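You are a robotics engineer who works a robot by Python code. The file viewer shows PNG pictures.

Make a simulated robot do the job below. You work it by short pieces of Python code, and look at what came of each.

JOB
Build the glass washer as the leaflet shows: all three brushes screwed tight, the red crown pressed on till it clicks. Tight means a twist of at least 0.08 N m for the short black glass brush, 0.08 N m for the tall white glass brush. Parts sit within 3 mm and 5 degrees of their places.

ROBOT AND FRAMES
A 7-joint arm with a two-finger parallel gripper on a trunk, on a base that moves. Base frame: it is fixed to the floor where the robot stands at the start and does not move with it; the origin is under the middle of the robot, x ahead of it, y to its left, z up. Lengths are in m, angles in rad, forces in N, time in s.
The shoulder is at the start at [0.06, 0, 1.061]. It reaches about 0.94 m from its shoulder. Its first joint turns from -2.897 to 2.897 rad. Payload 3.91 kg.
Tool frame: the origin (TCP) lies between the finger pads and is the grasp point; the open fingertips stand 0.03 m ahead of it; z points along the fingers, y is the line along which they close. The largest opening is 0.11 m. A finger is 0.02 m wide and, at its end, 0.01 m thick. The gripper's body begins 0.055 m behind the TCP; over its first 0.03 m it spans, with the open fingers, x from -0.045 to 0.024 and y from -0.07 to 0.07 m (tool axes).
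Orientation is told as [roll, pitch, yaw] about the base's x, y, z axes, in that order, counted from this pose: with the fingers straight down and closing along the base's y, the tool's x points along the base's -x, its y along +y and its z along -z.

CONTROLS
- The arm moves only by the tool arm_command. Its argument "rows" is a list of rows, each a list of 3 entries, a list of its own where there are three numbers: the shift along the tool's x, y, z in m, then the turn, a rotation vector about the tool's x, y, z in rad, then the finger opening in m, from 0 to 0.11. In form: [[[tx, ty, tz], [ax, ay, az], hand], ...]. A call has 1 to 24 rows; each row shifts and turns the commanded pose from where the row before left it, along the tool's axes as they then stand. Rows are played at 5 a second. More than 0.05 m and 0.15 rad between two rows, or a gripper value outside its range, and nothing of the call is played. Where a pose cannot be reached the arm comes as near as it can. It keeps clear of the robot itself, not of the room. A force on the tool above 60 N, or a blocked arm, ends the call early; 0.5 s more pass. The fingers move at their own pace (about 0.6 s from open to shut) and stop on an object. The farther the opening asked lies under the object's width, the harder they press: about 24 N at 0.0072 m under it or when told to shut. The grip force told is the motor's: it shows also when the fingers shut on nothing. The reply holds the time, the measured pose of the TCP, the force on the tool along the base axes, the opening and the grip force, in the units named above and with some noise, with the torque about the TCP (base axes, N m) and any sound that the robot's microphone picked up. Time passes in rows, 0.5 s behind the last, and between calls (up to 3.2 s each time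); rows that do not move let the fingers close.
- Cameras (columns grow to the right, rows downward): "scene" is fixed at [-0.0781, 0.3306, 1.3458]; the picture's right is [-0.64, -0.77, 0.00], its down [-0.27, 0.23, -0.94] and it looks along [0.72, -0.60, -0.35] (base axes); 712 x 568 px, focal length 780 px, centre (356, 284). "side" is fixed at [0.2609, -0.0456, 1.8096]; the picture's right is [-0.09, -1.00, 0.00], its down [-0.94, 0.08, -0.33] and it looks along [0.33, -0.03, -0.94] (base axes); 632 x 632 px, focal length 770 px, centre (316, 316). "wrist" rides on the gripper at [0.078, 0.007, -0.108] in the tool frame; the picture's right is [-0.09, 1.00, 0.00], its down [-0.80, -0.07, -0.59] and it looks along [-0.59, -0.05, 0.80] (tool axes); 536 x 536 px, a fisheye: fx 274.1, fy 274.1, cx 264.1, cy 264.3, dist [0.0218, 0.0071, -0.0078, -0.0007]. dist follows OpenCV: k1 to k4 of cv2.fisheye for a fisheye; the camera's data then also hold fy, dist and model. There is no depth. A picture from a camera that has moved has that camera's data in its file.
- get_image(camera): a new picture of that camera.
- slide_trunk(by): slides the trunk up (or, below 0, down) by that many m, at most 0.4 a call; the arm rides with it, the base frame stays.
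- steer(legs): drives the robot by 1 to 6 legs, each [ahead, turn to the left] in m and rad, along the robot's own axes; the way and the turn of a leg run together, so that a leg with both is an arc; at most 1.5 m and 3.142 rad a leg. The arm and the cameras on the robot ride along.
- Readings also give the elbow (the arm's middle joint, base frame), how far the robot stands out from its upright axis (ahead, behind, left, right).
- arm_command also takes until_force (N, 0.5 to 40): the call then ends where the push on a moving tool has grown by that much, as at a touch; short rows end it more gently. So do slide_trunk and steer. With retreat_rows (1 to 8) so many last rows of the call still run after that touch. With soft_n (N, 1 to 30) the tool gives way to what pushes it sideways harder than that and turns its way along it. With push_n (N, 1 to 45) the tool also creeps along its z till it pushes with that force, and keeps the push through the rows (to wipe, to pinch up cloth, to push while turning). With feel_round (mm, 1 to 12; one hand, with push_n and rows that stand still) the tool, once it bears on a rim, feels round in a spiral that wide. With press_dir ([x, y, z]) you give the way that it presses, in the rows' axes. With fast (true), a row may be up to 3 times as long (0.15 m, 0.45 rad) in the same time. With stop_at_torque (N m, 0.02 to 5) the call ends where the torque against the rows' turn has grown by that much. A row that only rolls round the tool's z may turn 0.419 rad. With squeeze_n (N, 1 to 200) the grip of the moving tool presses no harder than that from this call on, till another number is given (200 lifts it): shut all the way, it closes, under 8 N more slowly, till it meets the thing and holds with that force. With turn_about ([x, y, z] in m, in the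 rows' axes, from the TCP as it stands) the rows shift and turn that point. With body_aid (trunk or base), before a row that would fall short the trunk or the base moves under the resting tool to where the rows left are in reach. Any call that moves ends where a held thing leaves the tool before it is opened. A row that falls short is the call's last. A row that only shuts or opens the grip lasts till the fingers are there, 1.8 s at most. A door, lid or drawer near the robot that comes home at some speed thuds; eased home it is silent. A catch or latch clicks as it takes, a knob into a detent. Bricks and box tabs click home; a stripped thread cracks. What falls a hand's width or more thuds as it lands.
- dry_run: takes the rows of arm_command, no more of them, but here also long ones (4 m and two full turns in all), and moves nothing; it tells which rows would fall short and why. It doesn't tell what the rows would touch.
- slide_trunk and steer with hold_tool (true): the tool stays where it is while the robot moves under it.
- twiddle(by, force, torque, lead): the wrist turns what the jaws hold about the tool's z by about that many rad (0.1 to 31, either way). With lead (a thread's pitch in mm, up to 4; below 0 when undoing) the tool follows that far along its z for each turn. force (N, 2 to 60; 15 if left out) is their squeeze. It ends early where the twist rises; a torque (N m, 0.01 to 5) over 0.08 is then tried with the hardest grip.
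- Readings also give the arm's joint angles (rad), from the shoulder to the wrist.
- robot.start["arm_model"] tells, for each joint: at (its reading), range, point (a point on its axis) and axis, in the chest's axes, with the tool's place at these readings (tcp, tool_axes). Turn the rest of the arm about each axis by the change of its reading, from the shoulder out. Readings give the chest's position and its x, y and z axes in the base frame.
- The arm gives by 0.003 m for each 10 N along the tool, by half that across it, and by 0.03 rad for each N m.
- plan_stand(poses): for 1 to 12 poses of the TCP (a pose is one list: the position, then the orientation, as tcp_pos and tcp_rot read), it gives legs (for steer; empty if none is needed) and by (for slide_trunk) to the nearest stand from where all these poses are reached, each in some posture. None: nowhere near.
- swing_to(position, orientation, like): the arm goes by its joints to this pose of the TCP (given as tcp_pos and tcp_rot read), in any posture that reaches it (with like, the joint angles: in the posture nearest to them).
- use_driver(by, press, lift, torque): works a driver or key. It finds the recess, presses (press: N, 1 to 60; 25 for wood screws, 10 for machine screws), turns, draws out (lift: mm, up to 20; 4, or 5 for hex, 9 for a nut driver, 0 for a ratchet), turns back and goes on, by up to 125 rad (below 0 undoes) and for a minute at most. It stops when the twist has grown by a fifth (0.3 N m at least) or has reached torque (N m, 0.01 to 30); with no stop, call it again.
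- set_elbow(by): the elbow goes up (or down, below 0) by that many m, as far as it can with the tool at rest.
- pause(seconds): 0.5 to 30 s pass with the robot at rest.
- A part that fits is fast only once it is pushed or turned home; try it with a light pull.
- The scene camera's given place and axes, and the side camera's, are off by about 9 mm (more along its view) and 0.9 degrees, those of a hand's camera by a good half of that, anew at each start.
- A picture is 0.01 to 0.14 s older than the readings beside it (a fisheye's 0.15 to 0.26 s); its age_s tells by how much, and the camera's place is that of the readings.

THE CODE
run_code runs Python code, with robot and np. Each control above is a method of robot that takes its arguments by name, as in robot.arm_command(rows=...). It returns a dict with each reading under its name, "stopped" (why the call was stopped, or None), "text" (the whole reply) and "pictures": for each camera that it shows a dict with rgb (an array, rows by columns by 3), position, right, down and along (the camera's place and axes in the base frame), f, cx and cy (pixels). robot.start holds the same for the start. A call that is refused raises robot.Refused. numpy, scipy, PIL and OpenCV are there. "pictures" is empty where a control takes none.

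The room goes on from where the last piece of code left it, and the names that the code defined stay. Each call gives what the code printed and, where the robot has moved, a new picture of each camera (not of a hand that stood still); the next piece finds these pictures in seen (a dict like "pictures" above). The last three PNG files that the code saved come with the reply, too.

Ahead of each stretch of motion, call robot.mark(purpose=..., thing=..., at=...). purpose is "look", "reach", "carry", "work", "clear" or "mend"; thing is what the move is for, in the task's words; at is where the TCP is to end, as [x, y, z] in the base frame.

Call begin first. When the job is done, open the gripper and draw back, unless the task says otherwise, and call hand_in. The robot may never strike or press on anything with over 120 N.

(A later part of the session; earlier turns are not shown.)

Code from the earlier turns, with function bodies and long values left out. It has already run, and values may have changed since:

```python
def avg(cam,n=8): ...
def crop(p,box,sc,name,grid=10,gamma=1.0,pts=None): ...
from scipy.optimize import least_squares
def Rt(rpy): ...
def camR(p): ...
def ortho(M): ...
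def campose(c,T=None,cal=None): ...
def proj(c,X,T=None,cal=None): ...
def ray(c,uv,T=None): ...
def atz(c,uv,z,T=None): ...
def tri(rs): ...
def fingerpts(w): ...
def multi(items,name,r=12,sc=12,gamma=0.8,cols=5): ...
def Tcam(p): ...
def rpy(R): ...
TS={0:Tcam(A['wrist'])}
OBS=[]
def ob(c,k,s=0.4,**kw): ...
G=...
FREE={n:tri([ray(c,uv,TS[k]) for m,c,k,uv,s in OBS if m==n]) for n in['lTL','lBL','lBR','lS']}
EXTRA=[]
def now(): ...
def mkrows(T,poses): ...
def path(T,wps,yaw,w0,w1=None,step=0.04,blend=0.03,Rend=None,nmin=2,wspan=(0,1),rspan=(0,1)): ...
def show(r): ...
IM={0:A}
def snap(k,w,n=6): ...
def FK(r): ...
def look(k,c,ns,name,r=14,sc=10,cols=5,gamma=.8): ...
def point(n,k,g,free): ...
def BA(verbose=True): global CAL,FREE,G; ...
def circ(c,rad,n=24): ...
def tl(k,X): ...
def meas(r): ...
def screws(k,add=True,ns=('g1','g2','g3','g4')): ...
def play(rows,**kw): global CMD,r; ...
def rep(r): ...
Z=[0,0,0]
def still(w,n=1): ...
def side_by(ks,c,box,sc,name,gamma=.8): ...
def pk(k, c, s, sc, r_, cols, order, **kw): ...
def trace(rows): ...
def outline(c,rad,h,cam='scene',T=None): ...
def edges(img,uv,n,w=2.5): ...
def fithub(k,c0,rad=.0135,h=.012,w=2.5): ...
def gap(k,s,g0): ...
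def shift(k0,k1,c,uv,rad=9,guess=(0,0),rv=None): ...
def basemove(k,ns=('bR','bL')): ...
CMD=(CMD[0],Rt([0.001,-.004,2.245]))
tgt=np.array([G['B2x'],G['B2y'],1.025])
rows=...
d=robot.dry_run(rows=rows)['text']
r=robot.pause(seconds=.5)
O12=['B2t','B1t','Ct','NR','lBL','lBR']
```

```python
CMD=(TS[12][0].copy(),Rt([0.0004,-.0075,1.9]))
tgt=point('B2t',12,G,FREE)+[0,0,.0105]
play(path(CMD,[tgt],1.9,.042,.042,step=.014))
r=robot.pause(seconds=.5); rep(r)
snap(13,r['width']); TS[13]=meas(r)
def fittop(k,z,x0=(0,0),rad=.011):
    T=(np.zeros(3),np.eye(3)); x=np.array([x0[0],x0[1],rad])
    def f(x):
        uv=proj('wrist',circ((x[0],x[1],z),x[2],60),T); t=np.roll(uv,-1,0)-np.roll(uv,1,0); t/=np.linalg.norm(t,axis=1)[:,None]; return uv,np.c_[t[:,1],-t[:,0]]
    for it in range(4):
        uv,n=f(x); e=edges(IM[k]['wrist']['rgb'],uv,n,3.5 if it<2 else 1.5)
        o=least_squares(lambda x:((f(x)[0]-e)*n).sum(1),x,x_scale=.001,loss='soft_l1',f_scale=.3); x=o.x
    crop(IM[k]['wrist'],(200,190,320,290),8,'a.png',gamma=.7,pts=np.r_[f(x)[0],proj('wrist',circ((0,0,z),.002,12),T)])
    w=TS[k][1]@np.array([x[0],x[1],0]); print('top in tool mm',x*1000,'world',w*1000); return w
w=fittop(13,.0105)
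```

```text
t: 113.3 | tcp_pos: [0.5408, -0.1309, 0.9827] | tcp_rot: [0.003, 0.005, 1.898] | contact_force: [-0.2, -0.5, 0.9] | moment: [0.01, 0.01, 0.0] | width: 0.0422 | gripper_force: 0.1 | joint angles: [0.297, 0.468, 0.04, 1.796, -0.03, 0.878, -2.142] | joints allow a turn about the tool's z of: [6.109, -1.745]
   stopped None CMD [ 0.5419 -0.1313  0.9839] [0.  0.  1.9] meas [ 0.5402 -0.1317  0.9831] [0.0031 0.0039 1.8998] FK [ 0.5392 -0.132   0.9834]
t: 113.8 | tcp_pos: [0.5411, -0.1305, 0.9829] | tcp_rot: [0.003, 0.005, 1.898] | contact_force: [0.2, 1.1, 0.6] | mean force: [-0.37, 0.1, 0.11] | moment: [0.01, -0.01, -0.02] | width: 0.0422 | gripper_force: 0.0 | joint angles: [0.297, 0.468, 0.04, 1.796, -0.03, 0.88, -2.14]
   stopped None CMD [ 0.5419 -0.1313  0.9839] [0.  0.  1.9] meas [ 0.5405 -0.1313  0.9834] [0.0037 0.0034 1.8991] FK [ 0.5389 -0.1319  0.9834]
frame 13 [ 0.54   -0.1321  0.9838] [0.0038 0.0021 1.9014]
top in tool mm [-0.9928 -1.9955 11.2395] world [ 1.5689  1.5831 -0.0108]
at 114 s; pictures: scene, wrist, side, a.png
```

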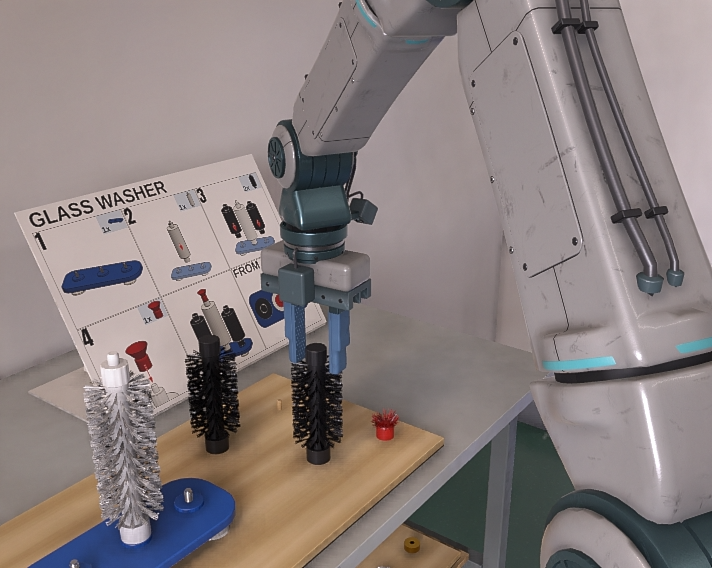

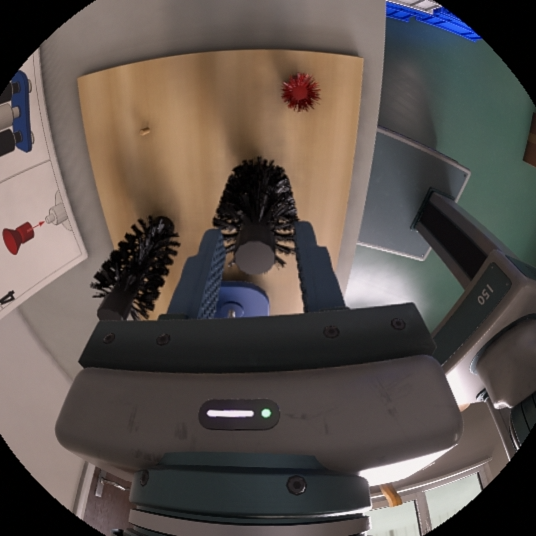

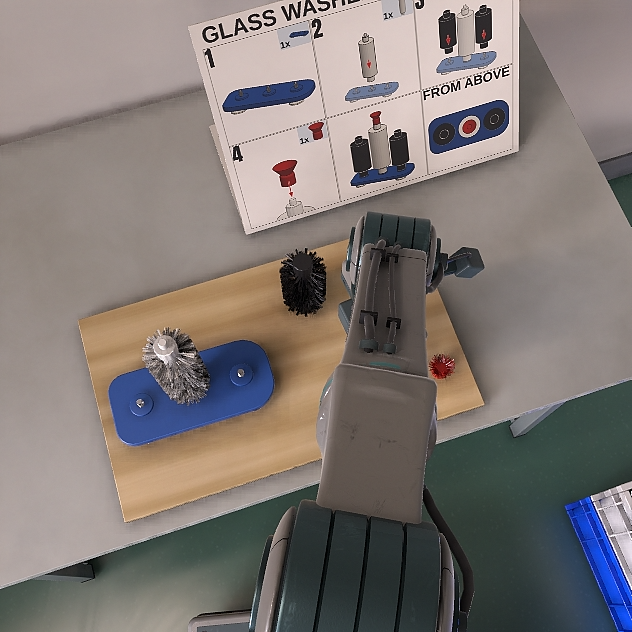

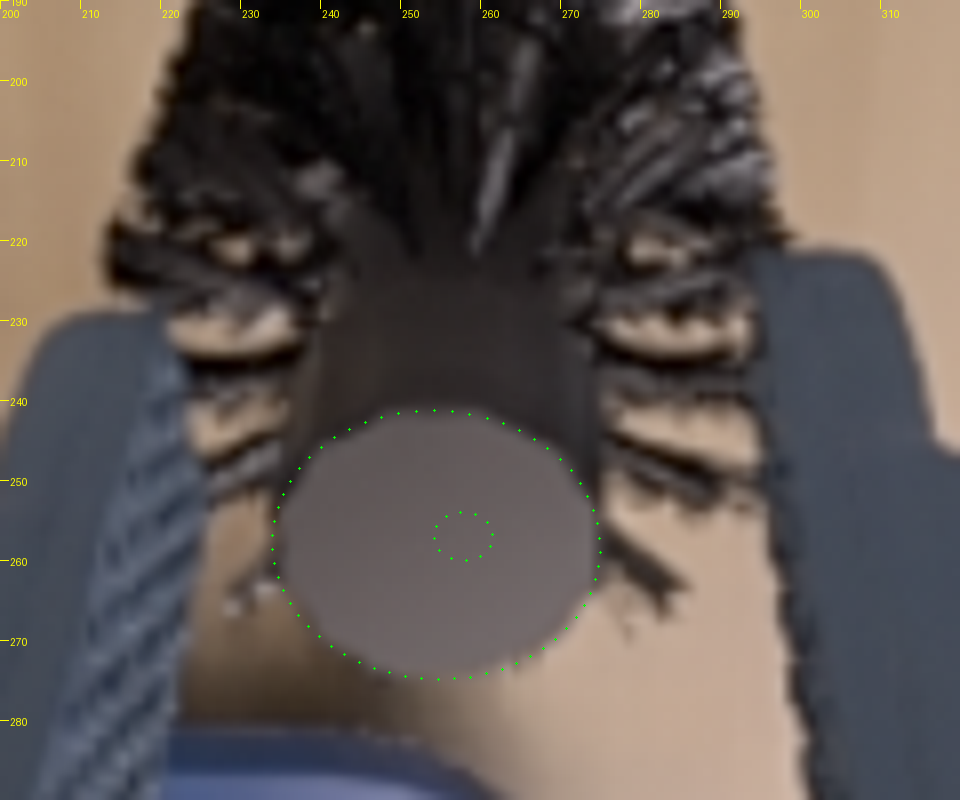

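```python
CMD=(TS[13][0].copy(),Rt([.0015,.0015,1.9]))
play(mkrows(CMD,[(CMD[0]+[.0014,.0011,0],Rt([0,0,1.9]),.032)])+still(.032)+still(0,4))
snap(14,r['width']); TS[14]=meas(r); w=fittop(14,.010)
if 0.017<r['width']<0.025:
    robot.mark(purpose='carry',thing='short black glass brush',at=[0.5393,0.0361,1.012])
    play([[[0,0,-d],Z,0] for d in(.001,.002,.003,.004,.004,.005)])
    snap(15,r['width']); TS[15]=meas(r); w=fittop(15,.010)
    side_by([13,14,15],'scene',(285,310,350,475),6,'b.png',gamma=.6)
```

```text
t: 115.4 | tcp_pos: [0.5417, -0.1304, 0.983] | tcp_rot: [-0.002, 0.0, 1.897] | contact_force: [-0.2, -0.5, 0.5] | mean force: [-0.42, -0.42, 0.34] | moment: [-0.06, 0.01, -0.03] | width: 0.0228 | gripper_force: 24.3 | joint angles: [0.298, 0.469, 0.044, 1.794, -0.024, 0.878, -2.142] | joints allow a turn about the tool's z of: [6.109, -1.745]
   stopped None CMD [ 0.5419 -0.1302  0.9834] [0.  0.  1.9] meas [ 0.5413 -0.1305  0.9829] [-0.0017 -0.0002  1.8988] FK [ 0.5405 -0.1299  0.9835]
frame 14 [ 0.5409 -0.1306  0.9828] [-0.0013 -0.0001  1.901 ]
top in tool mm [ 0.3075  0.038  11.0521] world [ 0.0631 -0.3034 -0.0001]
t: 117.0 | tcp_pos: [0.5424, -0.1302, 1.003] | tcp_rot: [-0.004, -0.002, 1.897] | contact_force: [-1.3, 0.7, -0.8] | moment: [-0.04, -0.02, -0.02] | width: 0.0228 | gripper_force: 23.5 | joint angles: [0.302, 0.445, 0.047, 1.772, -0.023, 0.923, -2.143] | joints allow a turn about the tool's z of: [6.109, -1.745]
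   stopped None CMD [ 0.5419 -0.1302  1.0024] [0.  0.  1.9] meas [ 0.5429 -0.1299  1.0028] [-0.0032 -0.0016  1.8982] FK [ 0.5413 -0.1308  1.0021]
frame 15 [ 0.5434 -0.1296  1.0025] [-0.0027 -0.0024  1.9005]
top in tool mm [ 0.3026  0.0332 11.0594] world [ 0.0659 -0.2972 -0.0006]
at 117 s; pictures: scene, wrist, side, a.png, b.png
```

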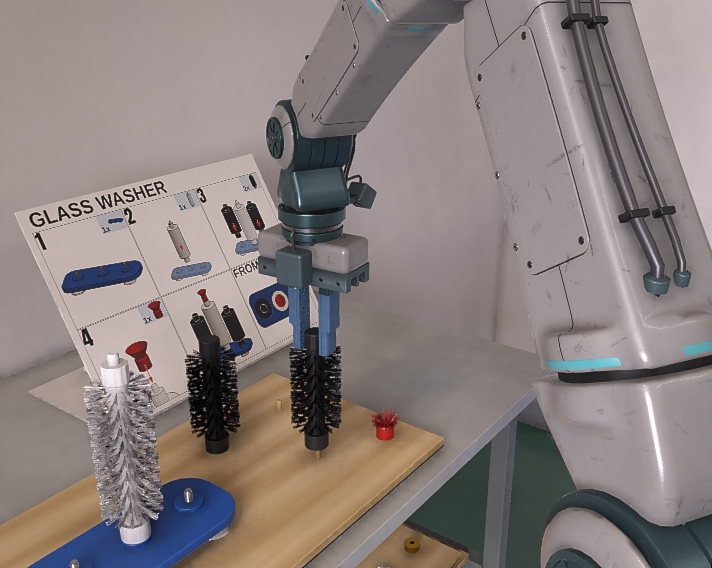

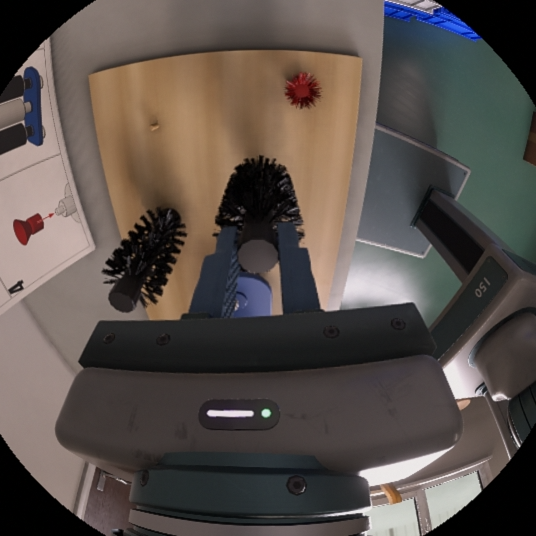

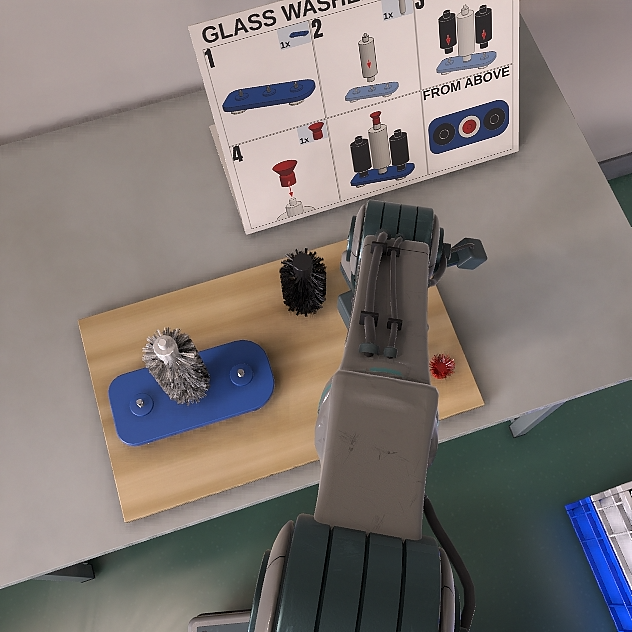

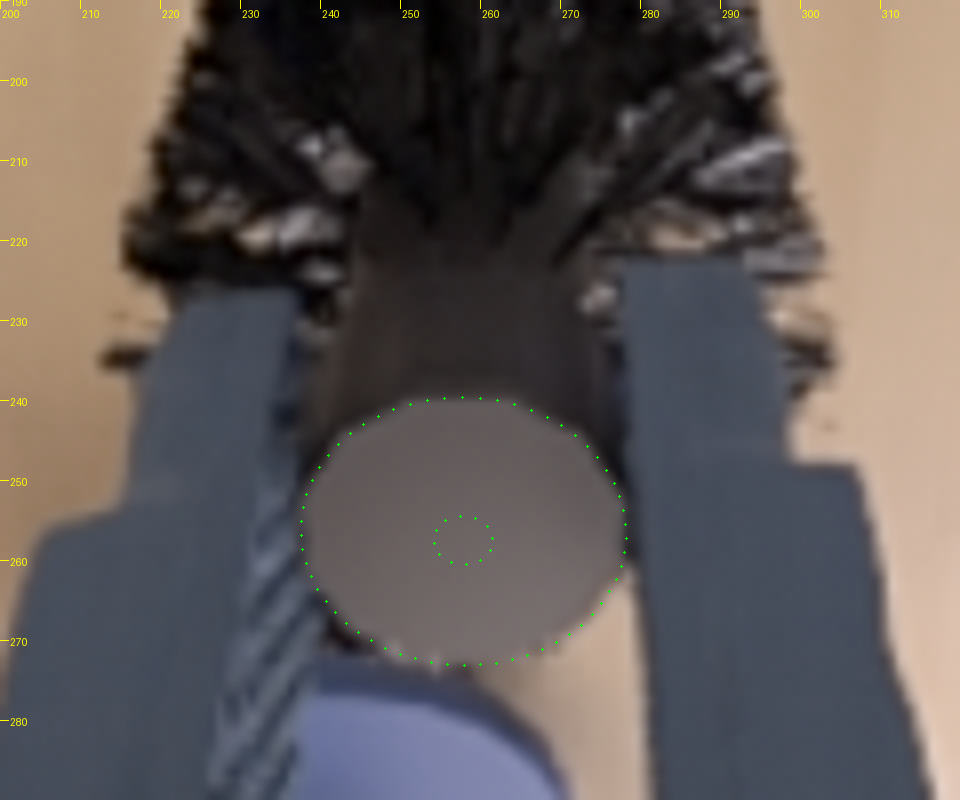

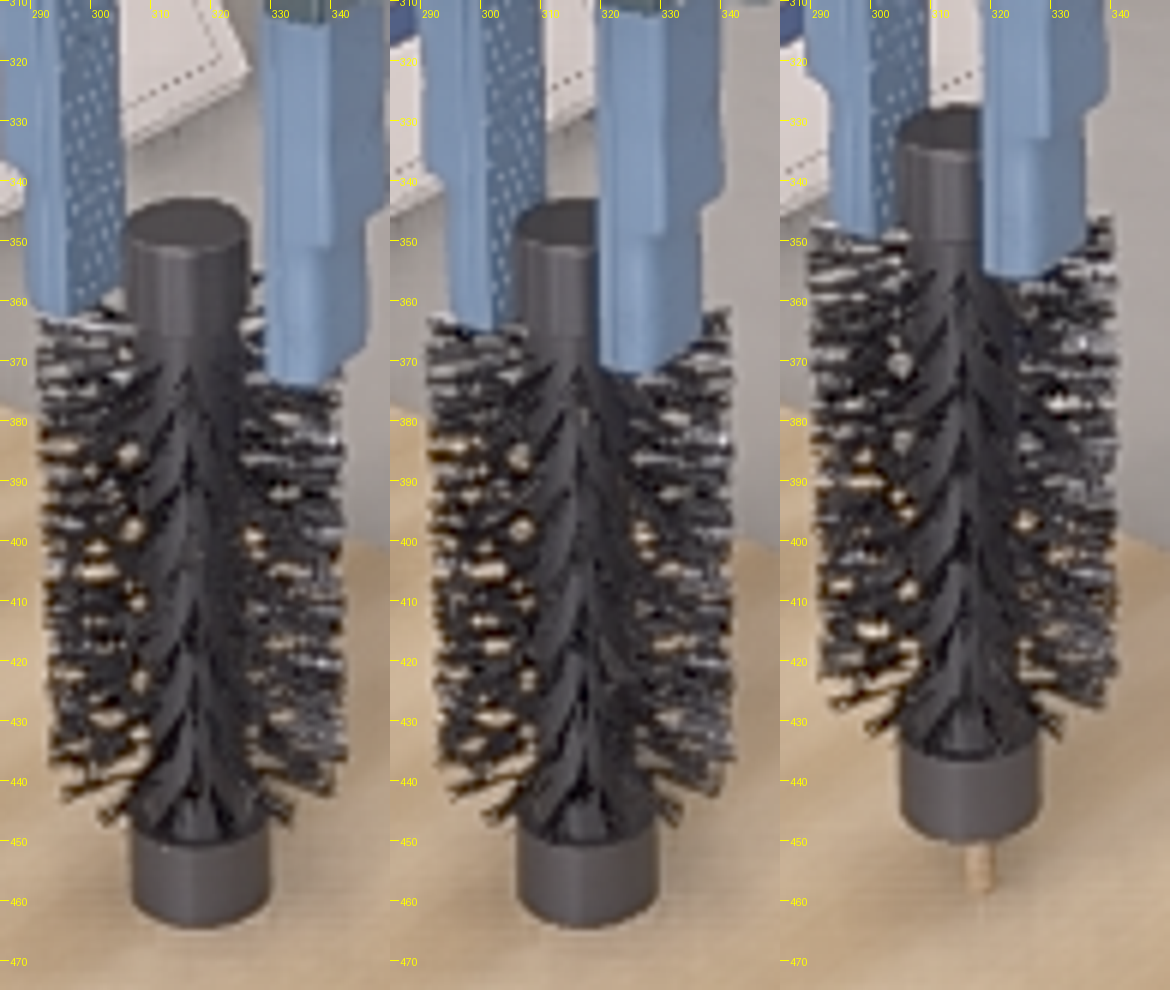

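```python
LB=0.9831-G['zb']
DB={'R':np.array([.0003,.0004,0]),'M':np.array([.0012,.00057,0]),'L':np.array([.0021,.00075,0])}
def stud(s): return point('s'+s,0,G,FREE)+DB[s]
tgt=stud('R')+[0,0,LB+.007]
rows=path(CMD,[(CMD[0][0],CMD[0][1],1.04),(tgt[0],tgt[1],1.052),tgt],2.356,0,step=.024,blend=.035,rspan=(.1,.95))
d=robot.dry_run(rows=rows)['text']; print(d); assert d.startswith('every')
play(rows)
r=robot.pause(seconds=.5); rep(r)
snap(16,r['width']); TS[16]=meas(r)
c=tl(16,(0,0,LB)); x,e=fithub(16,c); print('hub',x,e,'axis',c,'stud',stud('R'))
C=np.r_[circ(stud('R')+[0,0,c[2]-stud('R')[2]],.0138),circ(point('bR',0,G,FREE)+DB['R'],.0147)]
crop(IM[16]['scene'],(140,440,240,530),10,'a.png',gamma=0.6,pts=proj('scene',C))
O16=['B1t','Ct','NR','FR','FL','lBL']
look(16,'wrist',O16,'b.png',r=25,sc=8,cols=3)
```

```text
every row is in reach
t: 119.8 | tcp_pos: [0.5406, 0.0371, 1.0282] | tcp_rot: [0.0, 0.001, 2.357] | contact_force: [-0.1, -0.1, -0.9] | moment: [0.01, 0.03, 0.0] | width: 0.0228 | gripper_force: 24.1 | joint angles: [0.07, 0.375, 0.183, 1.808, -0.082, 0.965, -2.211] | joints allow a turn about the tool's z of: [6.109, -0.873]
   stopped None CMD [0.5392 0.0361 1.0278] [0.    0.    2.356] meas [0.5395 0.037  1.0281] [0.0003 0.0001 2.3582] FK [0.539  0.037  1.0276]
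t: 120.3 | tcp_pos: [0.5406, 0.0371, 1.0285] | tcp_rot: [0.0, 0.001, 2.357] | contact_force: [0.1, 0.5, -0.7] | mean force: [0.48, 0.25, -0.84] | moment: [0.01, -0.04, -0.01] | width: 0.0228 | gripper_force: 23.9 | joint angles: [0.07, 0.375, 0.183, 1.808, -0.082, 0.967, -2.211]
   stopped None CMD [0.5392 0.0361 1.0278] [0.    0.    2.356] meas [0.5396 0.0369 1.0284] [ 0.0008 -0.0002  2.3582] FK [0.5386 0.0368 1.0276]
frame 16 [0.5385 0.0368 1.0282] [ 0.001  -0.0016  2.3594]
hub [0.5404 0.036  0.0135] 0.3357406027056236 axis [0.5394 0.0369 0.8756] stud [0.5392 0.0361 0.868 ]
B1t [227.3  15. ] box 202 -10
Ct [428.4  16.7] box 403 -8
NR [469.3  31. ] box 444 6
FR [257.5 -93.9] box 233 -119
FL [113.7 243.1] box 89 218
lBL [124.3  51.9] box 99 27
at 120 s; pictures: scene, wrist, side, a.png, b.png
```

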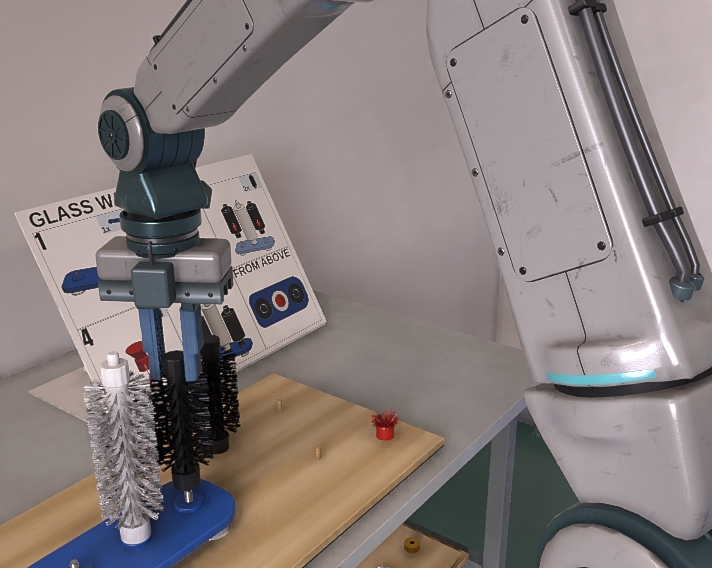

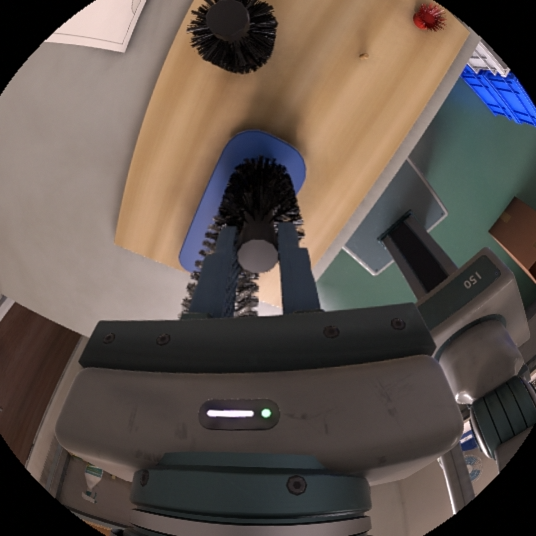

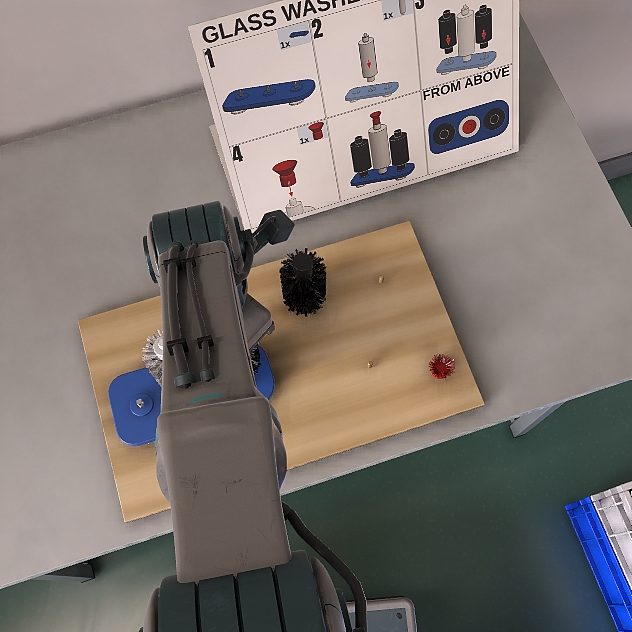

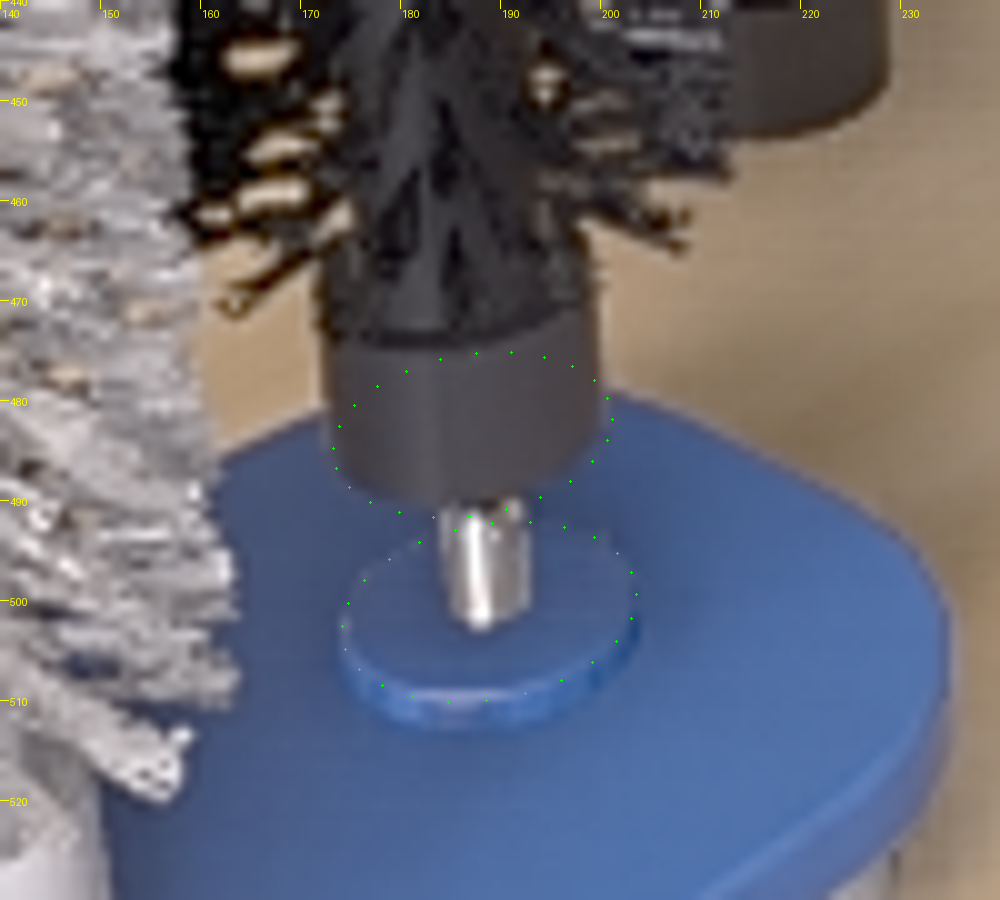

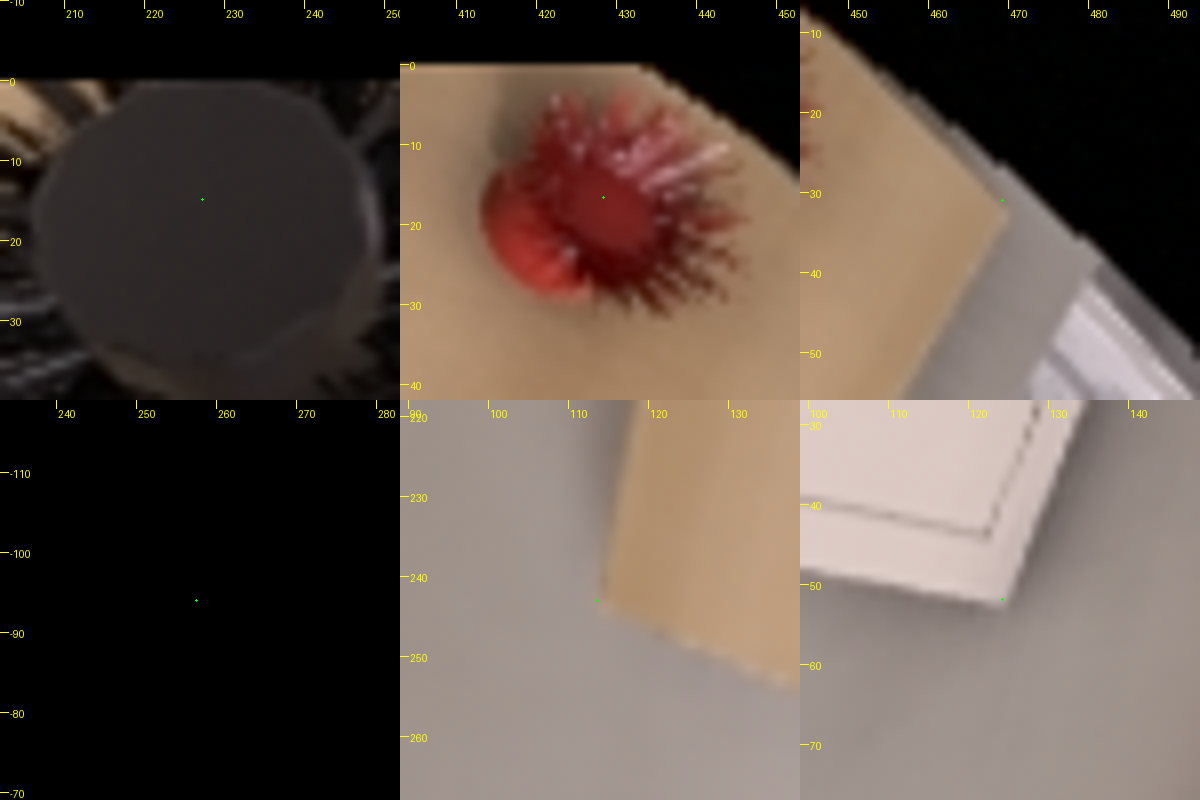

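```python
p0=CMD[0]+[-.0002,-.0004,0]; Rk=CMD[1]
play(mkrows(CMD,[(p0-[0,0,d],CMD[1],0) for d in [.003,.006,.008,.010,.012,.0135,.015,.016,.017,.018,.019]]),until_force=3)
CMD=(np.array([p0[0],p0[1],meas(r)[0][2]]),Rk)
r=robot.pause(seconds=.6); rep(r)
snap(17,r['width']); TS[17]=meas(r)
print('gap by arm',TS[17][0][2]-LB-G['zb']-G['hboss']); gap(17,'R',.0055)
side_by([16,17],'scene',(155,455,225,525),9,'a.png',gamma=.6)
side_by([16,17],'scene',(80,280,250,420),4,'b.png',gamma=.7)
```

```text
t: 121.8 | tcp_pos: [0.54, 0.0357, 1.0199] | tcp_rot: [0.0, 0.003, 2.357] | contact_force: [0.2, 0.3, 0.4] | moment: [0.01, -0.05, 0.02] | width: 0.0228 | gripper_force: 23.9 | joint angles: [0.072, 0.384, 0.183, 1.819, -0.086, 0.946, -2.21] | joints allow a turn about the tool's z of: [6.109, -1.571] | stopped in row 5: the force on the tool changed by as much as was asked; the commanded pose now lies on the row's line, as far along as the tool got
   stopped stopped in row 5: the force on the tool changed by as much as was asked; the commanded pose now lies on the row's line, as far along as the tool got CMD [0.539  0.0357 1.0088] [0.    0.    2.356] meas [0.5398 0.0359 1.0199] [-0.0001  0.0015  2.3585] FK [0.5384 0.0357 1.02  ]
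t: 122.4 | tcp_pos: [0.54, 0.0357, 1.0199] | tcp_rot: [0.0, 0.003, 2.357] | contact_force: [0.3, -0.4, 0.2] | mean force: [0.19, 0.0, 0.41] | moment: [0.01, -0.01, 0.0] | width: 0.0228 | gripper_force: 24.2 | joint angles: [0.072, 0.384, 0.183, 1.819, -0.086, 0.946, -2.21]
   stopped None CMD [0.539  0.0357 1.0199] [0.    0.    2.356] meas [0.5399 0.0359 1.0199] [0.     0.0014 2.3585] FK [0.5385 0.0357 1.02  ]
frame 17 [0.5397 0.0362 1.0199] [-0.0008  0.0001  2.3603]
gap by arm 0.013085261097901393
gap mm 0.37 lateral 0.48 radius 13.47 rms 0.67
at 122 s; pictures: scene, wrist, side, a.png, b.png
```

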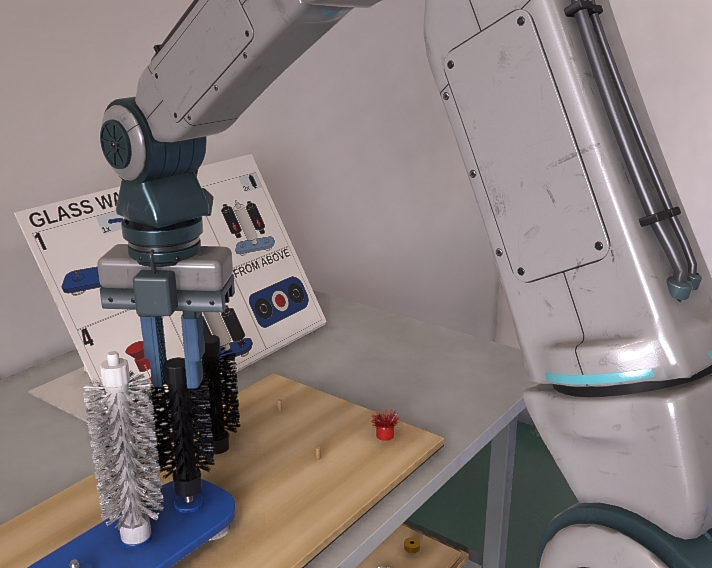

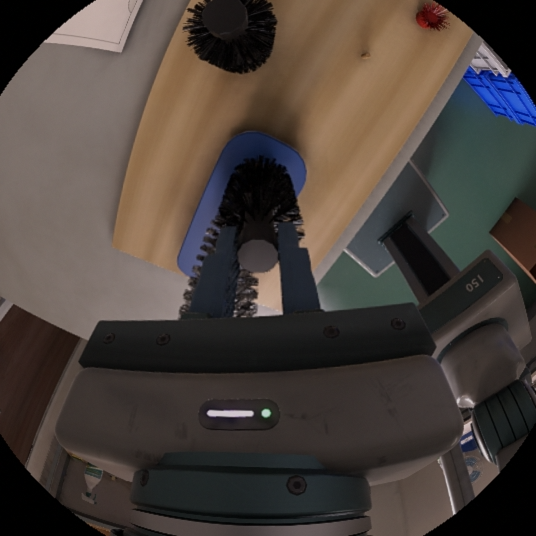

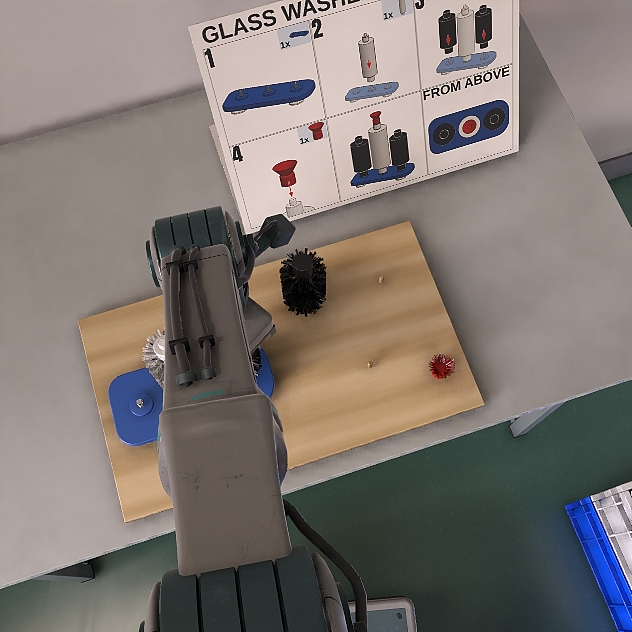

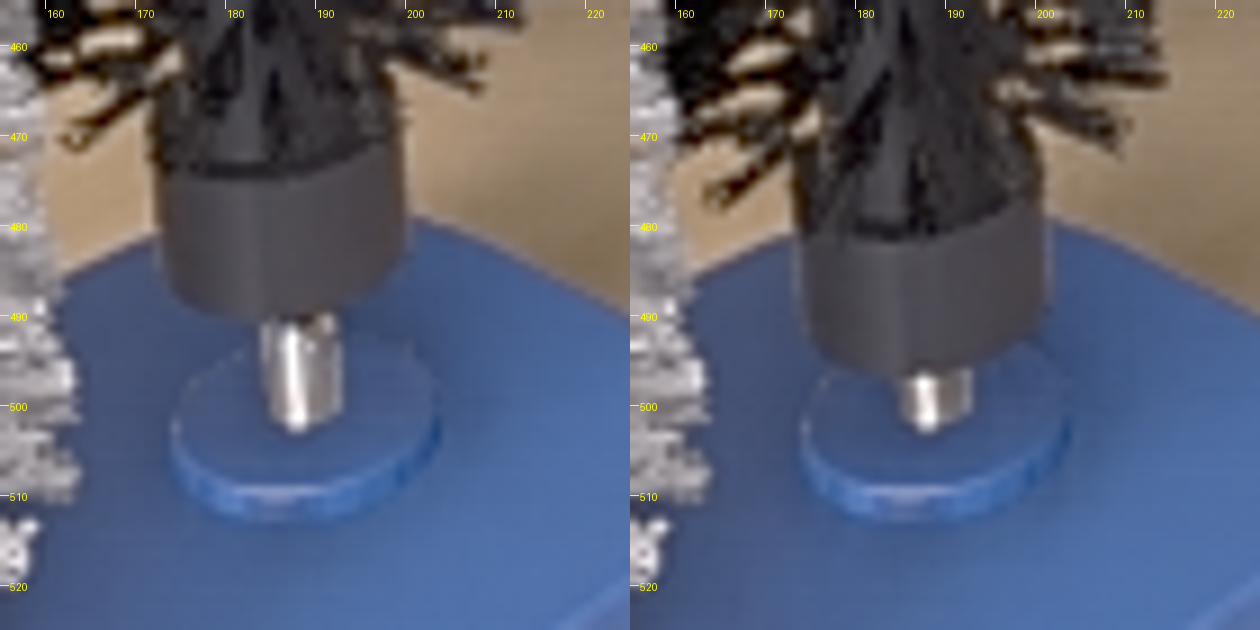

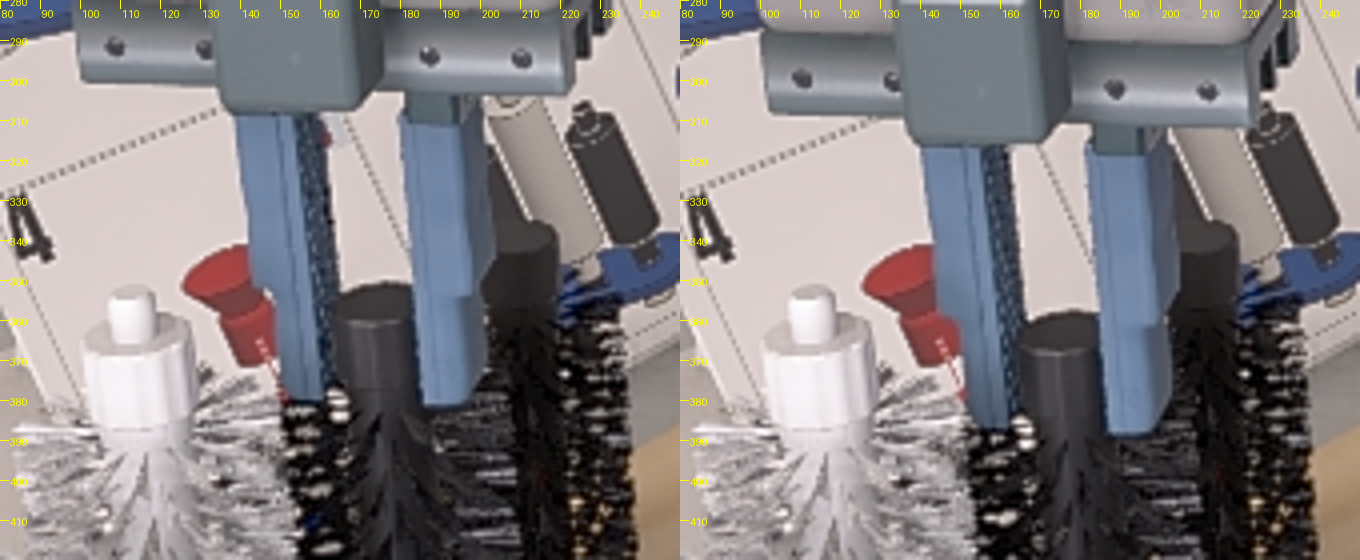

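```python
pk(16,'wrist',.45,8,25,3,O16,B1t=(201,223),Ct=(614,209),NR=(1008,215),FL=(601,608),lBL=(1005,606))
for n,c,k,uv,s in list(OBS):
    if k==16 and c=='wrist':
        g0=proj('wrist',point(n,17,G,FREE),TS[17])-proj('wrist',point(n,16,G,FREE),TS[16])
        d,q=shift(16,17,'wrist',uv+([0,8] if n=='B1t' else 0),22 if n=='B1t' else 7,guess=g0,rv=12 if n=='B1t' else None); print(n,d,g0,q)
        if q>.8 and n!='B1t': ob('wrist',17,.45,**{n:uv+d})
BA()
for k in(16,17):
    c=tl(k,(0,0,LB)); x,e=fithub(k,c,w=2); print(k,'hub-stud',(x[:2]-stud('R')[:2])*1000,x[2],e,'axis-stud',(c-stud('R'))*1000,'tcp-stud',(TS[k][0]-stud('R'))*1000,rpy(TS[k][1]))
c=point('B2b',0,G,FREE); x,e=fithub(14,c); print('bias at pick',(x[:2]-c[:2])*1000,x[2])
c=point('B2b',0,G,FREE); x,e=fithub(13,c); print('bias before',(x[:2]-c[:2])*1000,x[2])
w=fittop(17,.010)
C=np.r_[circ(stud('R')-[0,0,.0005],.0138),circ(point('bR',0,G,FREE)+DB['R'],.0147)]
crop(IM[17]['scene'],(160,465,220,520),16,'a.png',gamma=0.6,pts=proj('scene',C))
```

```text
B1t [-2.7337 -1.6843] [-2.5792 -1.8311] 0.8521112772534799
Ct [ 3.0952 -0.8133] [ 3.7536 -0.1298] 0.9479742885197772
NR [0.2751 0.3582] [3.9679 0.5079] 0.9908617898536535
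FL [-2.2528  3.009 ] [-2.3651  3.8124] 0.9718950651446764
lBL [-3.2606  0.0259] [-3.3118  0.5392] 0.9899207151311945
zb=0.8301(1.0) hs=0.0379(0.5) hboss=0.0239(0.5) hB=0.1433(0.5) hW=0.1833(0.6) hWp=0.1928(0.6) hC=0.0201(1.2) Mx=0.5235(0.4) My=0.1002(0.4) ang=-1.3417(2.4) sp=0.0658(0.2) B1x=0.6357(0.3) B1y=-0.0528(0.3) B2x=0.5416(0.3) B2y=-0.1311(0.3) Wx=0.6612(0.4) Wy=-0.1595(0.3) Cx=0.5272(0.4) Cy=-0.2215(0.5) NRx=0.4777(0.5) NRy=-0.2733(0.5) NLx=0.3689(0.7) NLy=0.1931(0.7) FLx=0.6406(0.7) FLy=0.2559(0.8) fw=0.0097(0.2) fz=0.0301(0.7) gx=0.0228(0.3) gz=-0.0632(0.8) gy1=0.0458(0.1) gy2=0.0252(0.1) W2x=0.6618(0.5) W2y=-0.1592(0.4)
{'scene': array([-0.0013, -0.0051,  0.0005, -0.0127,  0.0066,  0.0032]), 'side': array([-0.002 , -0.0027,  0.0018,  0.0071, -0.0091, -0.0008]), 'wrist': array([ 0.0044, -0.0027, -0.0078,  0.0039, -0.0052,  0.0031])}
{0: array([ 0.0003,  0.0003,  0.0005,  0.0011, -0.001 ,  0.    ]), 1: array([ 0.0003,  0.001 ,  0.0008,  0.0013, -0.0002, -0.0014]), 2: array([-0.0003, -0.    , -0.    , -0.0005, -0.0006, -0.0005]), 4: array([-0.0009,  0.0001, -0.0006, -0.0018,  0.0011, -0.0008]), 8: array([-0.0004, -0.0003, -0.0006, -0.0014,  0.0009,  0.0008]), 12: array([ 0.0002, -0.    , -0.0004,  0.0002, -0.0002,  0.0001]), 16: array([ 0.0005, -0.0008, -0.0003,  0.0006, -0.0008,  0.0008]), 17: array([ 0.    , -0.0001,  0.0007, -0.001 ,  0.0002,  0.0007])}
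rms 0.7243199089857283
lBR scene 0 [1.34   0.2177]
fmp wrist 0 [-1.3125  1.0657]
Wt wrist 1 [-0.199   0.8893]
B2t wrist 1 [-0.0103 -0.9001]
fpp wrist 1 [-1.5114  0.3498]
NR wrist 17 [ 2.3508 -0.5744]
16 hub-stud [ 1.5823 -0.2673] 0.013522721001091679 0.33323601457899316 axis-stud [ 1.3103 -0.3386  7.3058] tcp-stud [  1.2934  -0.3732 160.1101] [-0.0002 -0.0001  2.359 ]
17 hub-stud [ 0.7313 -0.6333] 0.013215560654915512 0.2679033044795671 axis-stud [ 1.2366 -0.9987 -0.0889] tcp-stud [  1.1174  -0.6873 152.7151] [0.0009 0.002  2.3592]
bias at pick [ 1.7583 -0.8476] 0.01380925202474472
bias before [ 1.1603 -1.0849] 0.013651217382178981
top in tool mm [ 0.3171  0.0173 11.1114] world [ 0.2127 -0.2358  0.0006]
at 122 s; pictures: a.png
```

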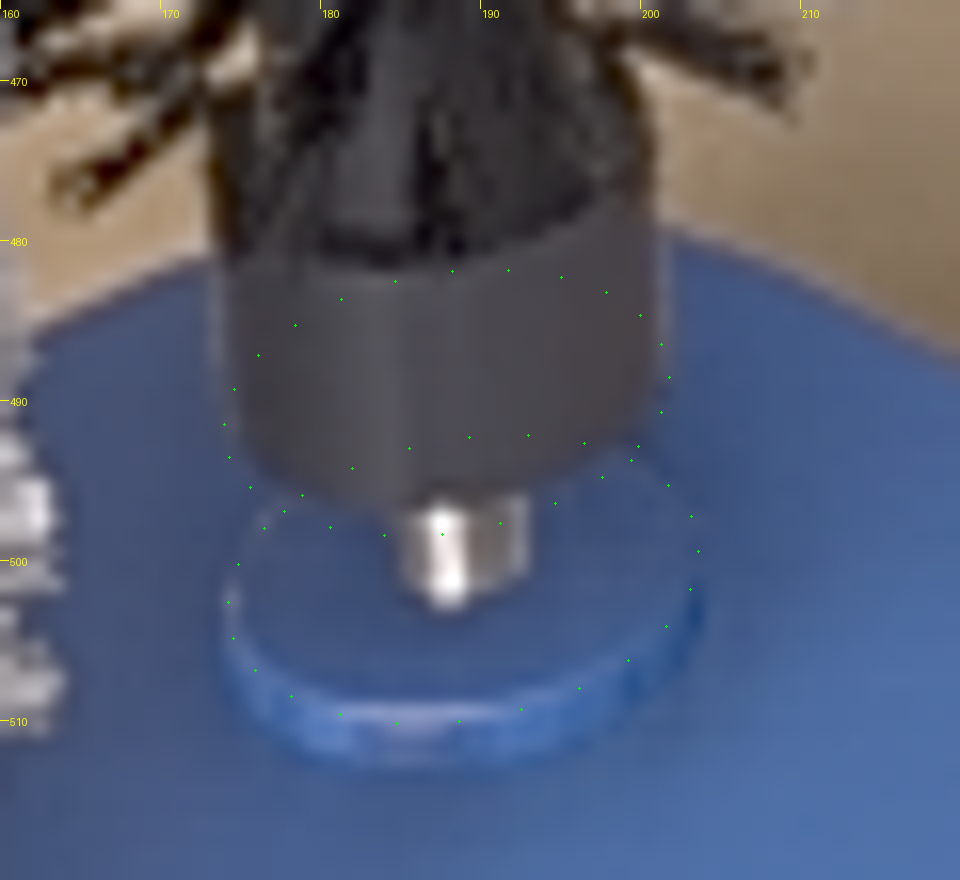

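```python
OBS[:]=[o for o in OBS if not(o[0]=='NR' and o[2]==17)]
p0=CMD[0]+[-.0013,.0008,0]; Rk=CMD[1]
play(mkrows(CMD,[(p0-[0,0,d],CMD[1],0) for d in [-.0005,0,.001,.002,.0035,.005,.0065,.008,.009,.010,.011]]),until_force=3.5)
CMD=(np.array([p0[0],p0[1],meas(r)[0][2]]),Rk)
r=robot.pause(seconds=.6); rep(r)
snap(18,r['width']); TS[18]=meas(r)
print('gap by arm',TS[18][0][2]-LB-G['zb']-G['hboss'])
side_by([17,18],'scene',(155,455,225,525),9,'a.png',gamma=.6)
```

```text
t: 124.8 | tcp_pos: [0.5385, 0.0384, 1.0127] | tcp_rot: [0.0, 0.001, 2.357] | contact_force: [-1.3, -0.3, -2.7] | moment: [0.02, -0.02, 0.01] | width: 0.0228 | gripper_force: 24.6 | joint angles: [0.068, 0.391, 0.183, 1.833, -0.089, 0.925, -2.204] | joints allow a turn about the tool's z of: [6.109, -1.571] | stopped in row 10: the force on the tool changed by as much as was asked; the commanded pose now lies on the row's line, as far along as the tool got
   stopped stopped in row 10: the force on the tool changed by as much as was asked; the commanded pose now lies on the row's line, as far along as the tool got CMD [0.5377 0.0365 1.0089] [0.    0.    2.356] meas [0.5382 0.0379 1.0128] [0.0004 0.0005 2.358 ] FK [0.537  0.0375 1.0124]
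t: 125.4 | tcp_pos: [0.5385, 0.0384, 1.0127] | tcp_rot: [0.0, 0.001, 2.357] | contact_force: [-1.7, -0.2, -3.3] | mean force: [-1.05, -0.39, -2.6] | moment: [-0.01, 0.0, 0.0] | width: 0.0228 | gripper_force: 24.4 | joint angles: [0.068, 0.391, 0.183, 1.833, -0.089, 0.925, -2.204]
   stopped None CMD [0.5377 0.0365 1.0128] [0.    0.    2.356] meas [0.5382 0.0379 1.0128] [0.0005 0.0005 2.358 ] FK [0.537  0.0375 1.0124]
frame 18 [0.5379 0.0373 1.0129] [ 0.0006 -0.001   2.3579]
gap by arm 0.0060258935486414075
at 125 s; pictures: scene, wrist, side, a.png
```

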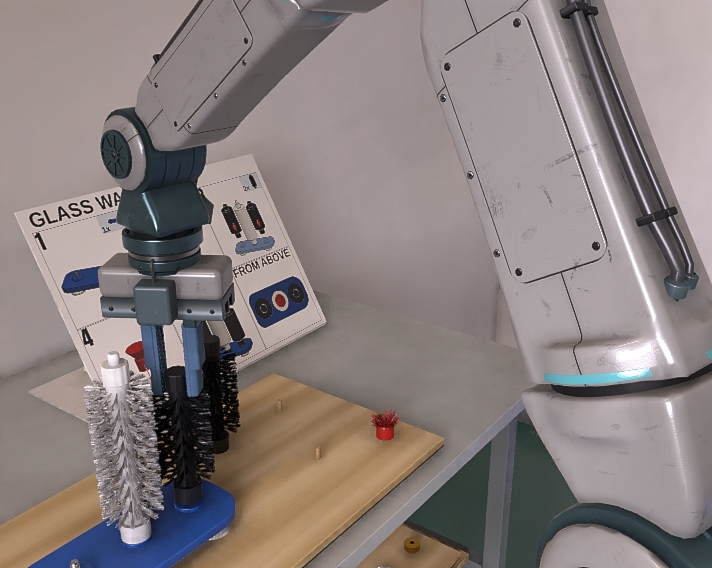

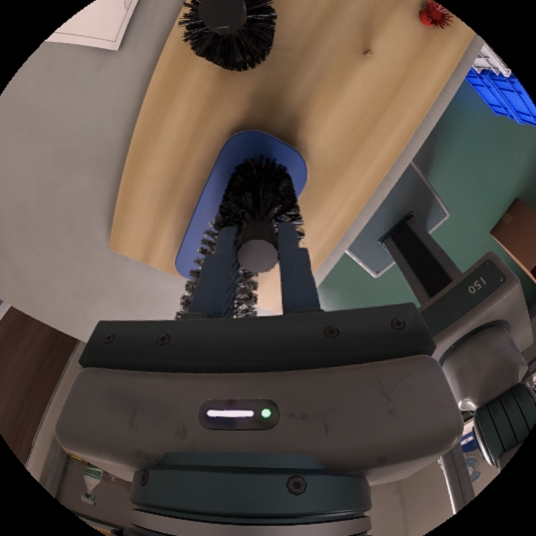

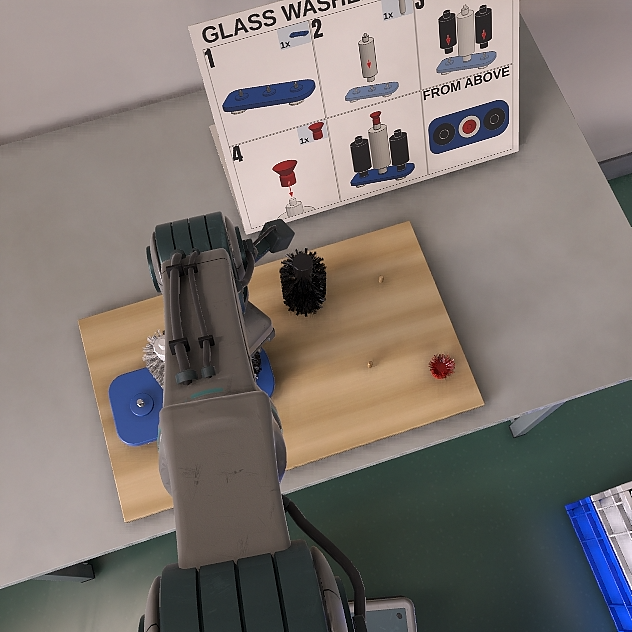

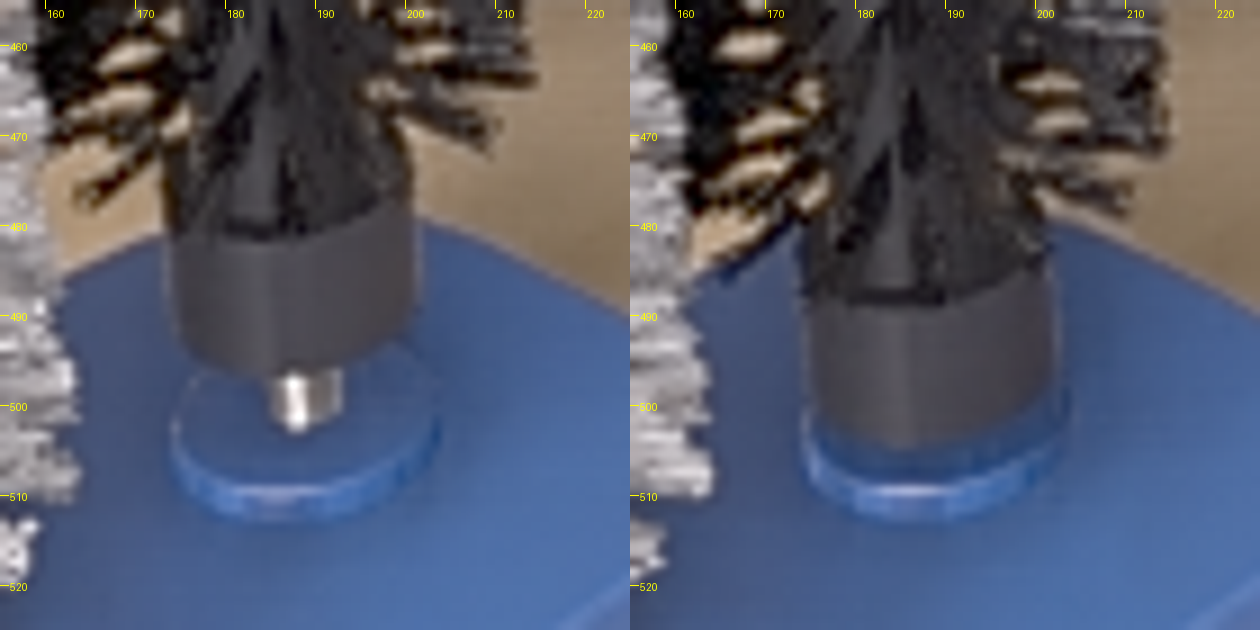

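```python
robot.mark(purpose='work',thing='short black glass brush',at=[0.538,0.037,1.007])
def rollrows(ang,w,dz=0,mx=.41):
    n=int(np.ceil(abs(ang)/mx+1.5)); v=np.ones(n); v[[0,-1]]=.5; v[[1,-2]]=np.minimum(v[[1,-2]],.75); v/=v.sum()
    return [[[0,0,float(dz*f)],[0,0,float(ang*f)],w] for f in v]
ST=4.712; tot=0
play(rollrows(ST,0,.00075+.0006),stop_at_torque=.07,squeeze_n=15)
if not r['stopped']: tot+=ST
snap(19,r['width']); TS[19]=meas(r)
side_by([18,19],'scene',(155,455,225,525),9,'a.png',gamma=.6)
print('hub',shift(18,19,'scene',(187,489),10,rv=4),'white',shift(18,19,'scene',(135,540),14),shift(18,19,'scene',(114,370),12))
```

```text
t: 128.4 | tcp_pos: [0.5388, 0.0365, 1.0123] | tcp_rot: [-0.001, 0.001, -2.36] | contact_force: [-0.9, -4.0, -1.0] | moment: [0.01, 0.0, 0.01] | width: 0.0231 | gripper_force: 15.0 | joint angles: [-0.695, 0.504, -0.806, 1.834, 0.431, 0.986, 2.068] | joints allow a turn about the tool's z of: [1.396, -6.283]
   stopped None CMD [0.5377 0.0365 1.0114] [ 0.     0.    -2.356] meas [0.539  0.036  1.0122] [ 0.0005  0.0002 -2.3603] FK [0.5384 0.0362 1.0119]
frame 19 [0.5393 0.0356 1.0121] [ 0.0014 -0.0016 -2.3599]
hub (array([1.2716, 0.8372]), np.float64(0.7240577994459402)) white (array([-0.0134, -0.0066]), np.float64(0.9982092827769335)) (array([0.0105, 0.0403]), np.float64(0.994522655169222))
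at 128 s; pictures: scene, wrist, side, a.png
```

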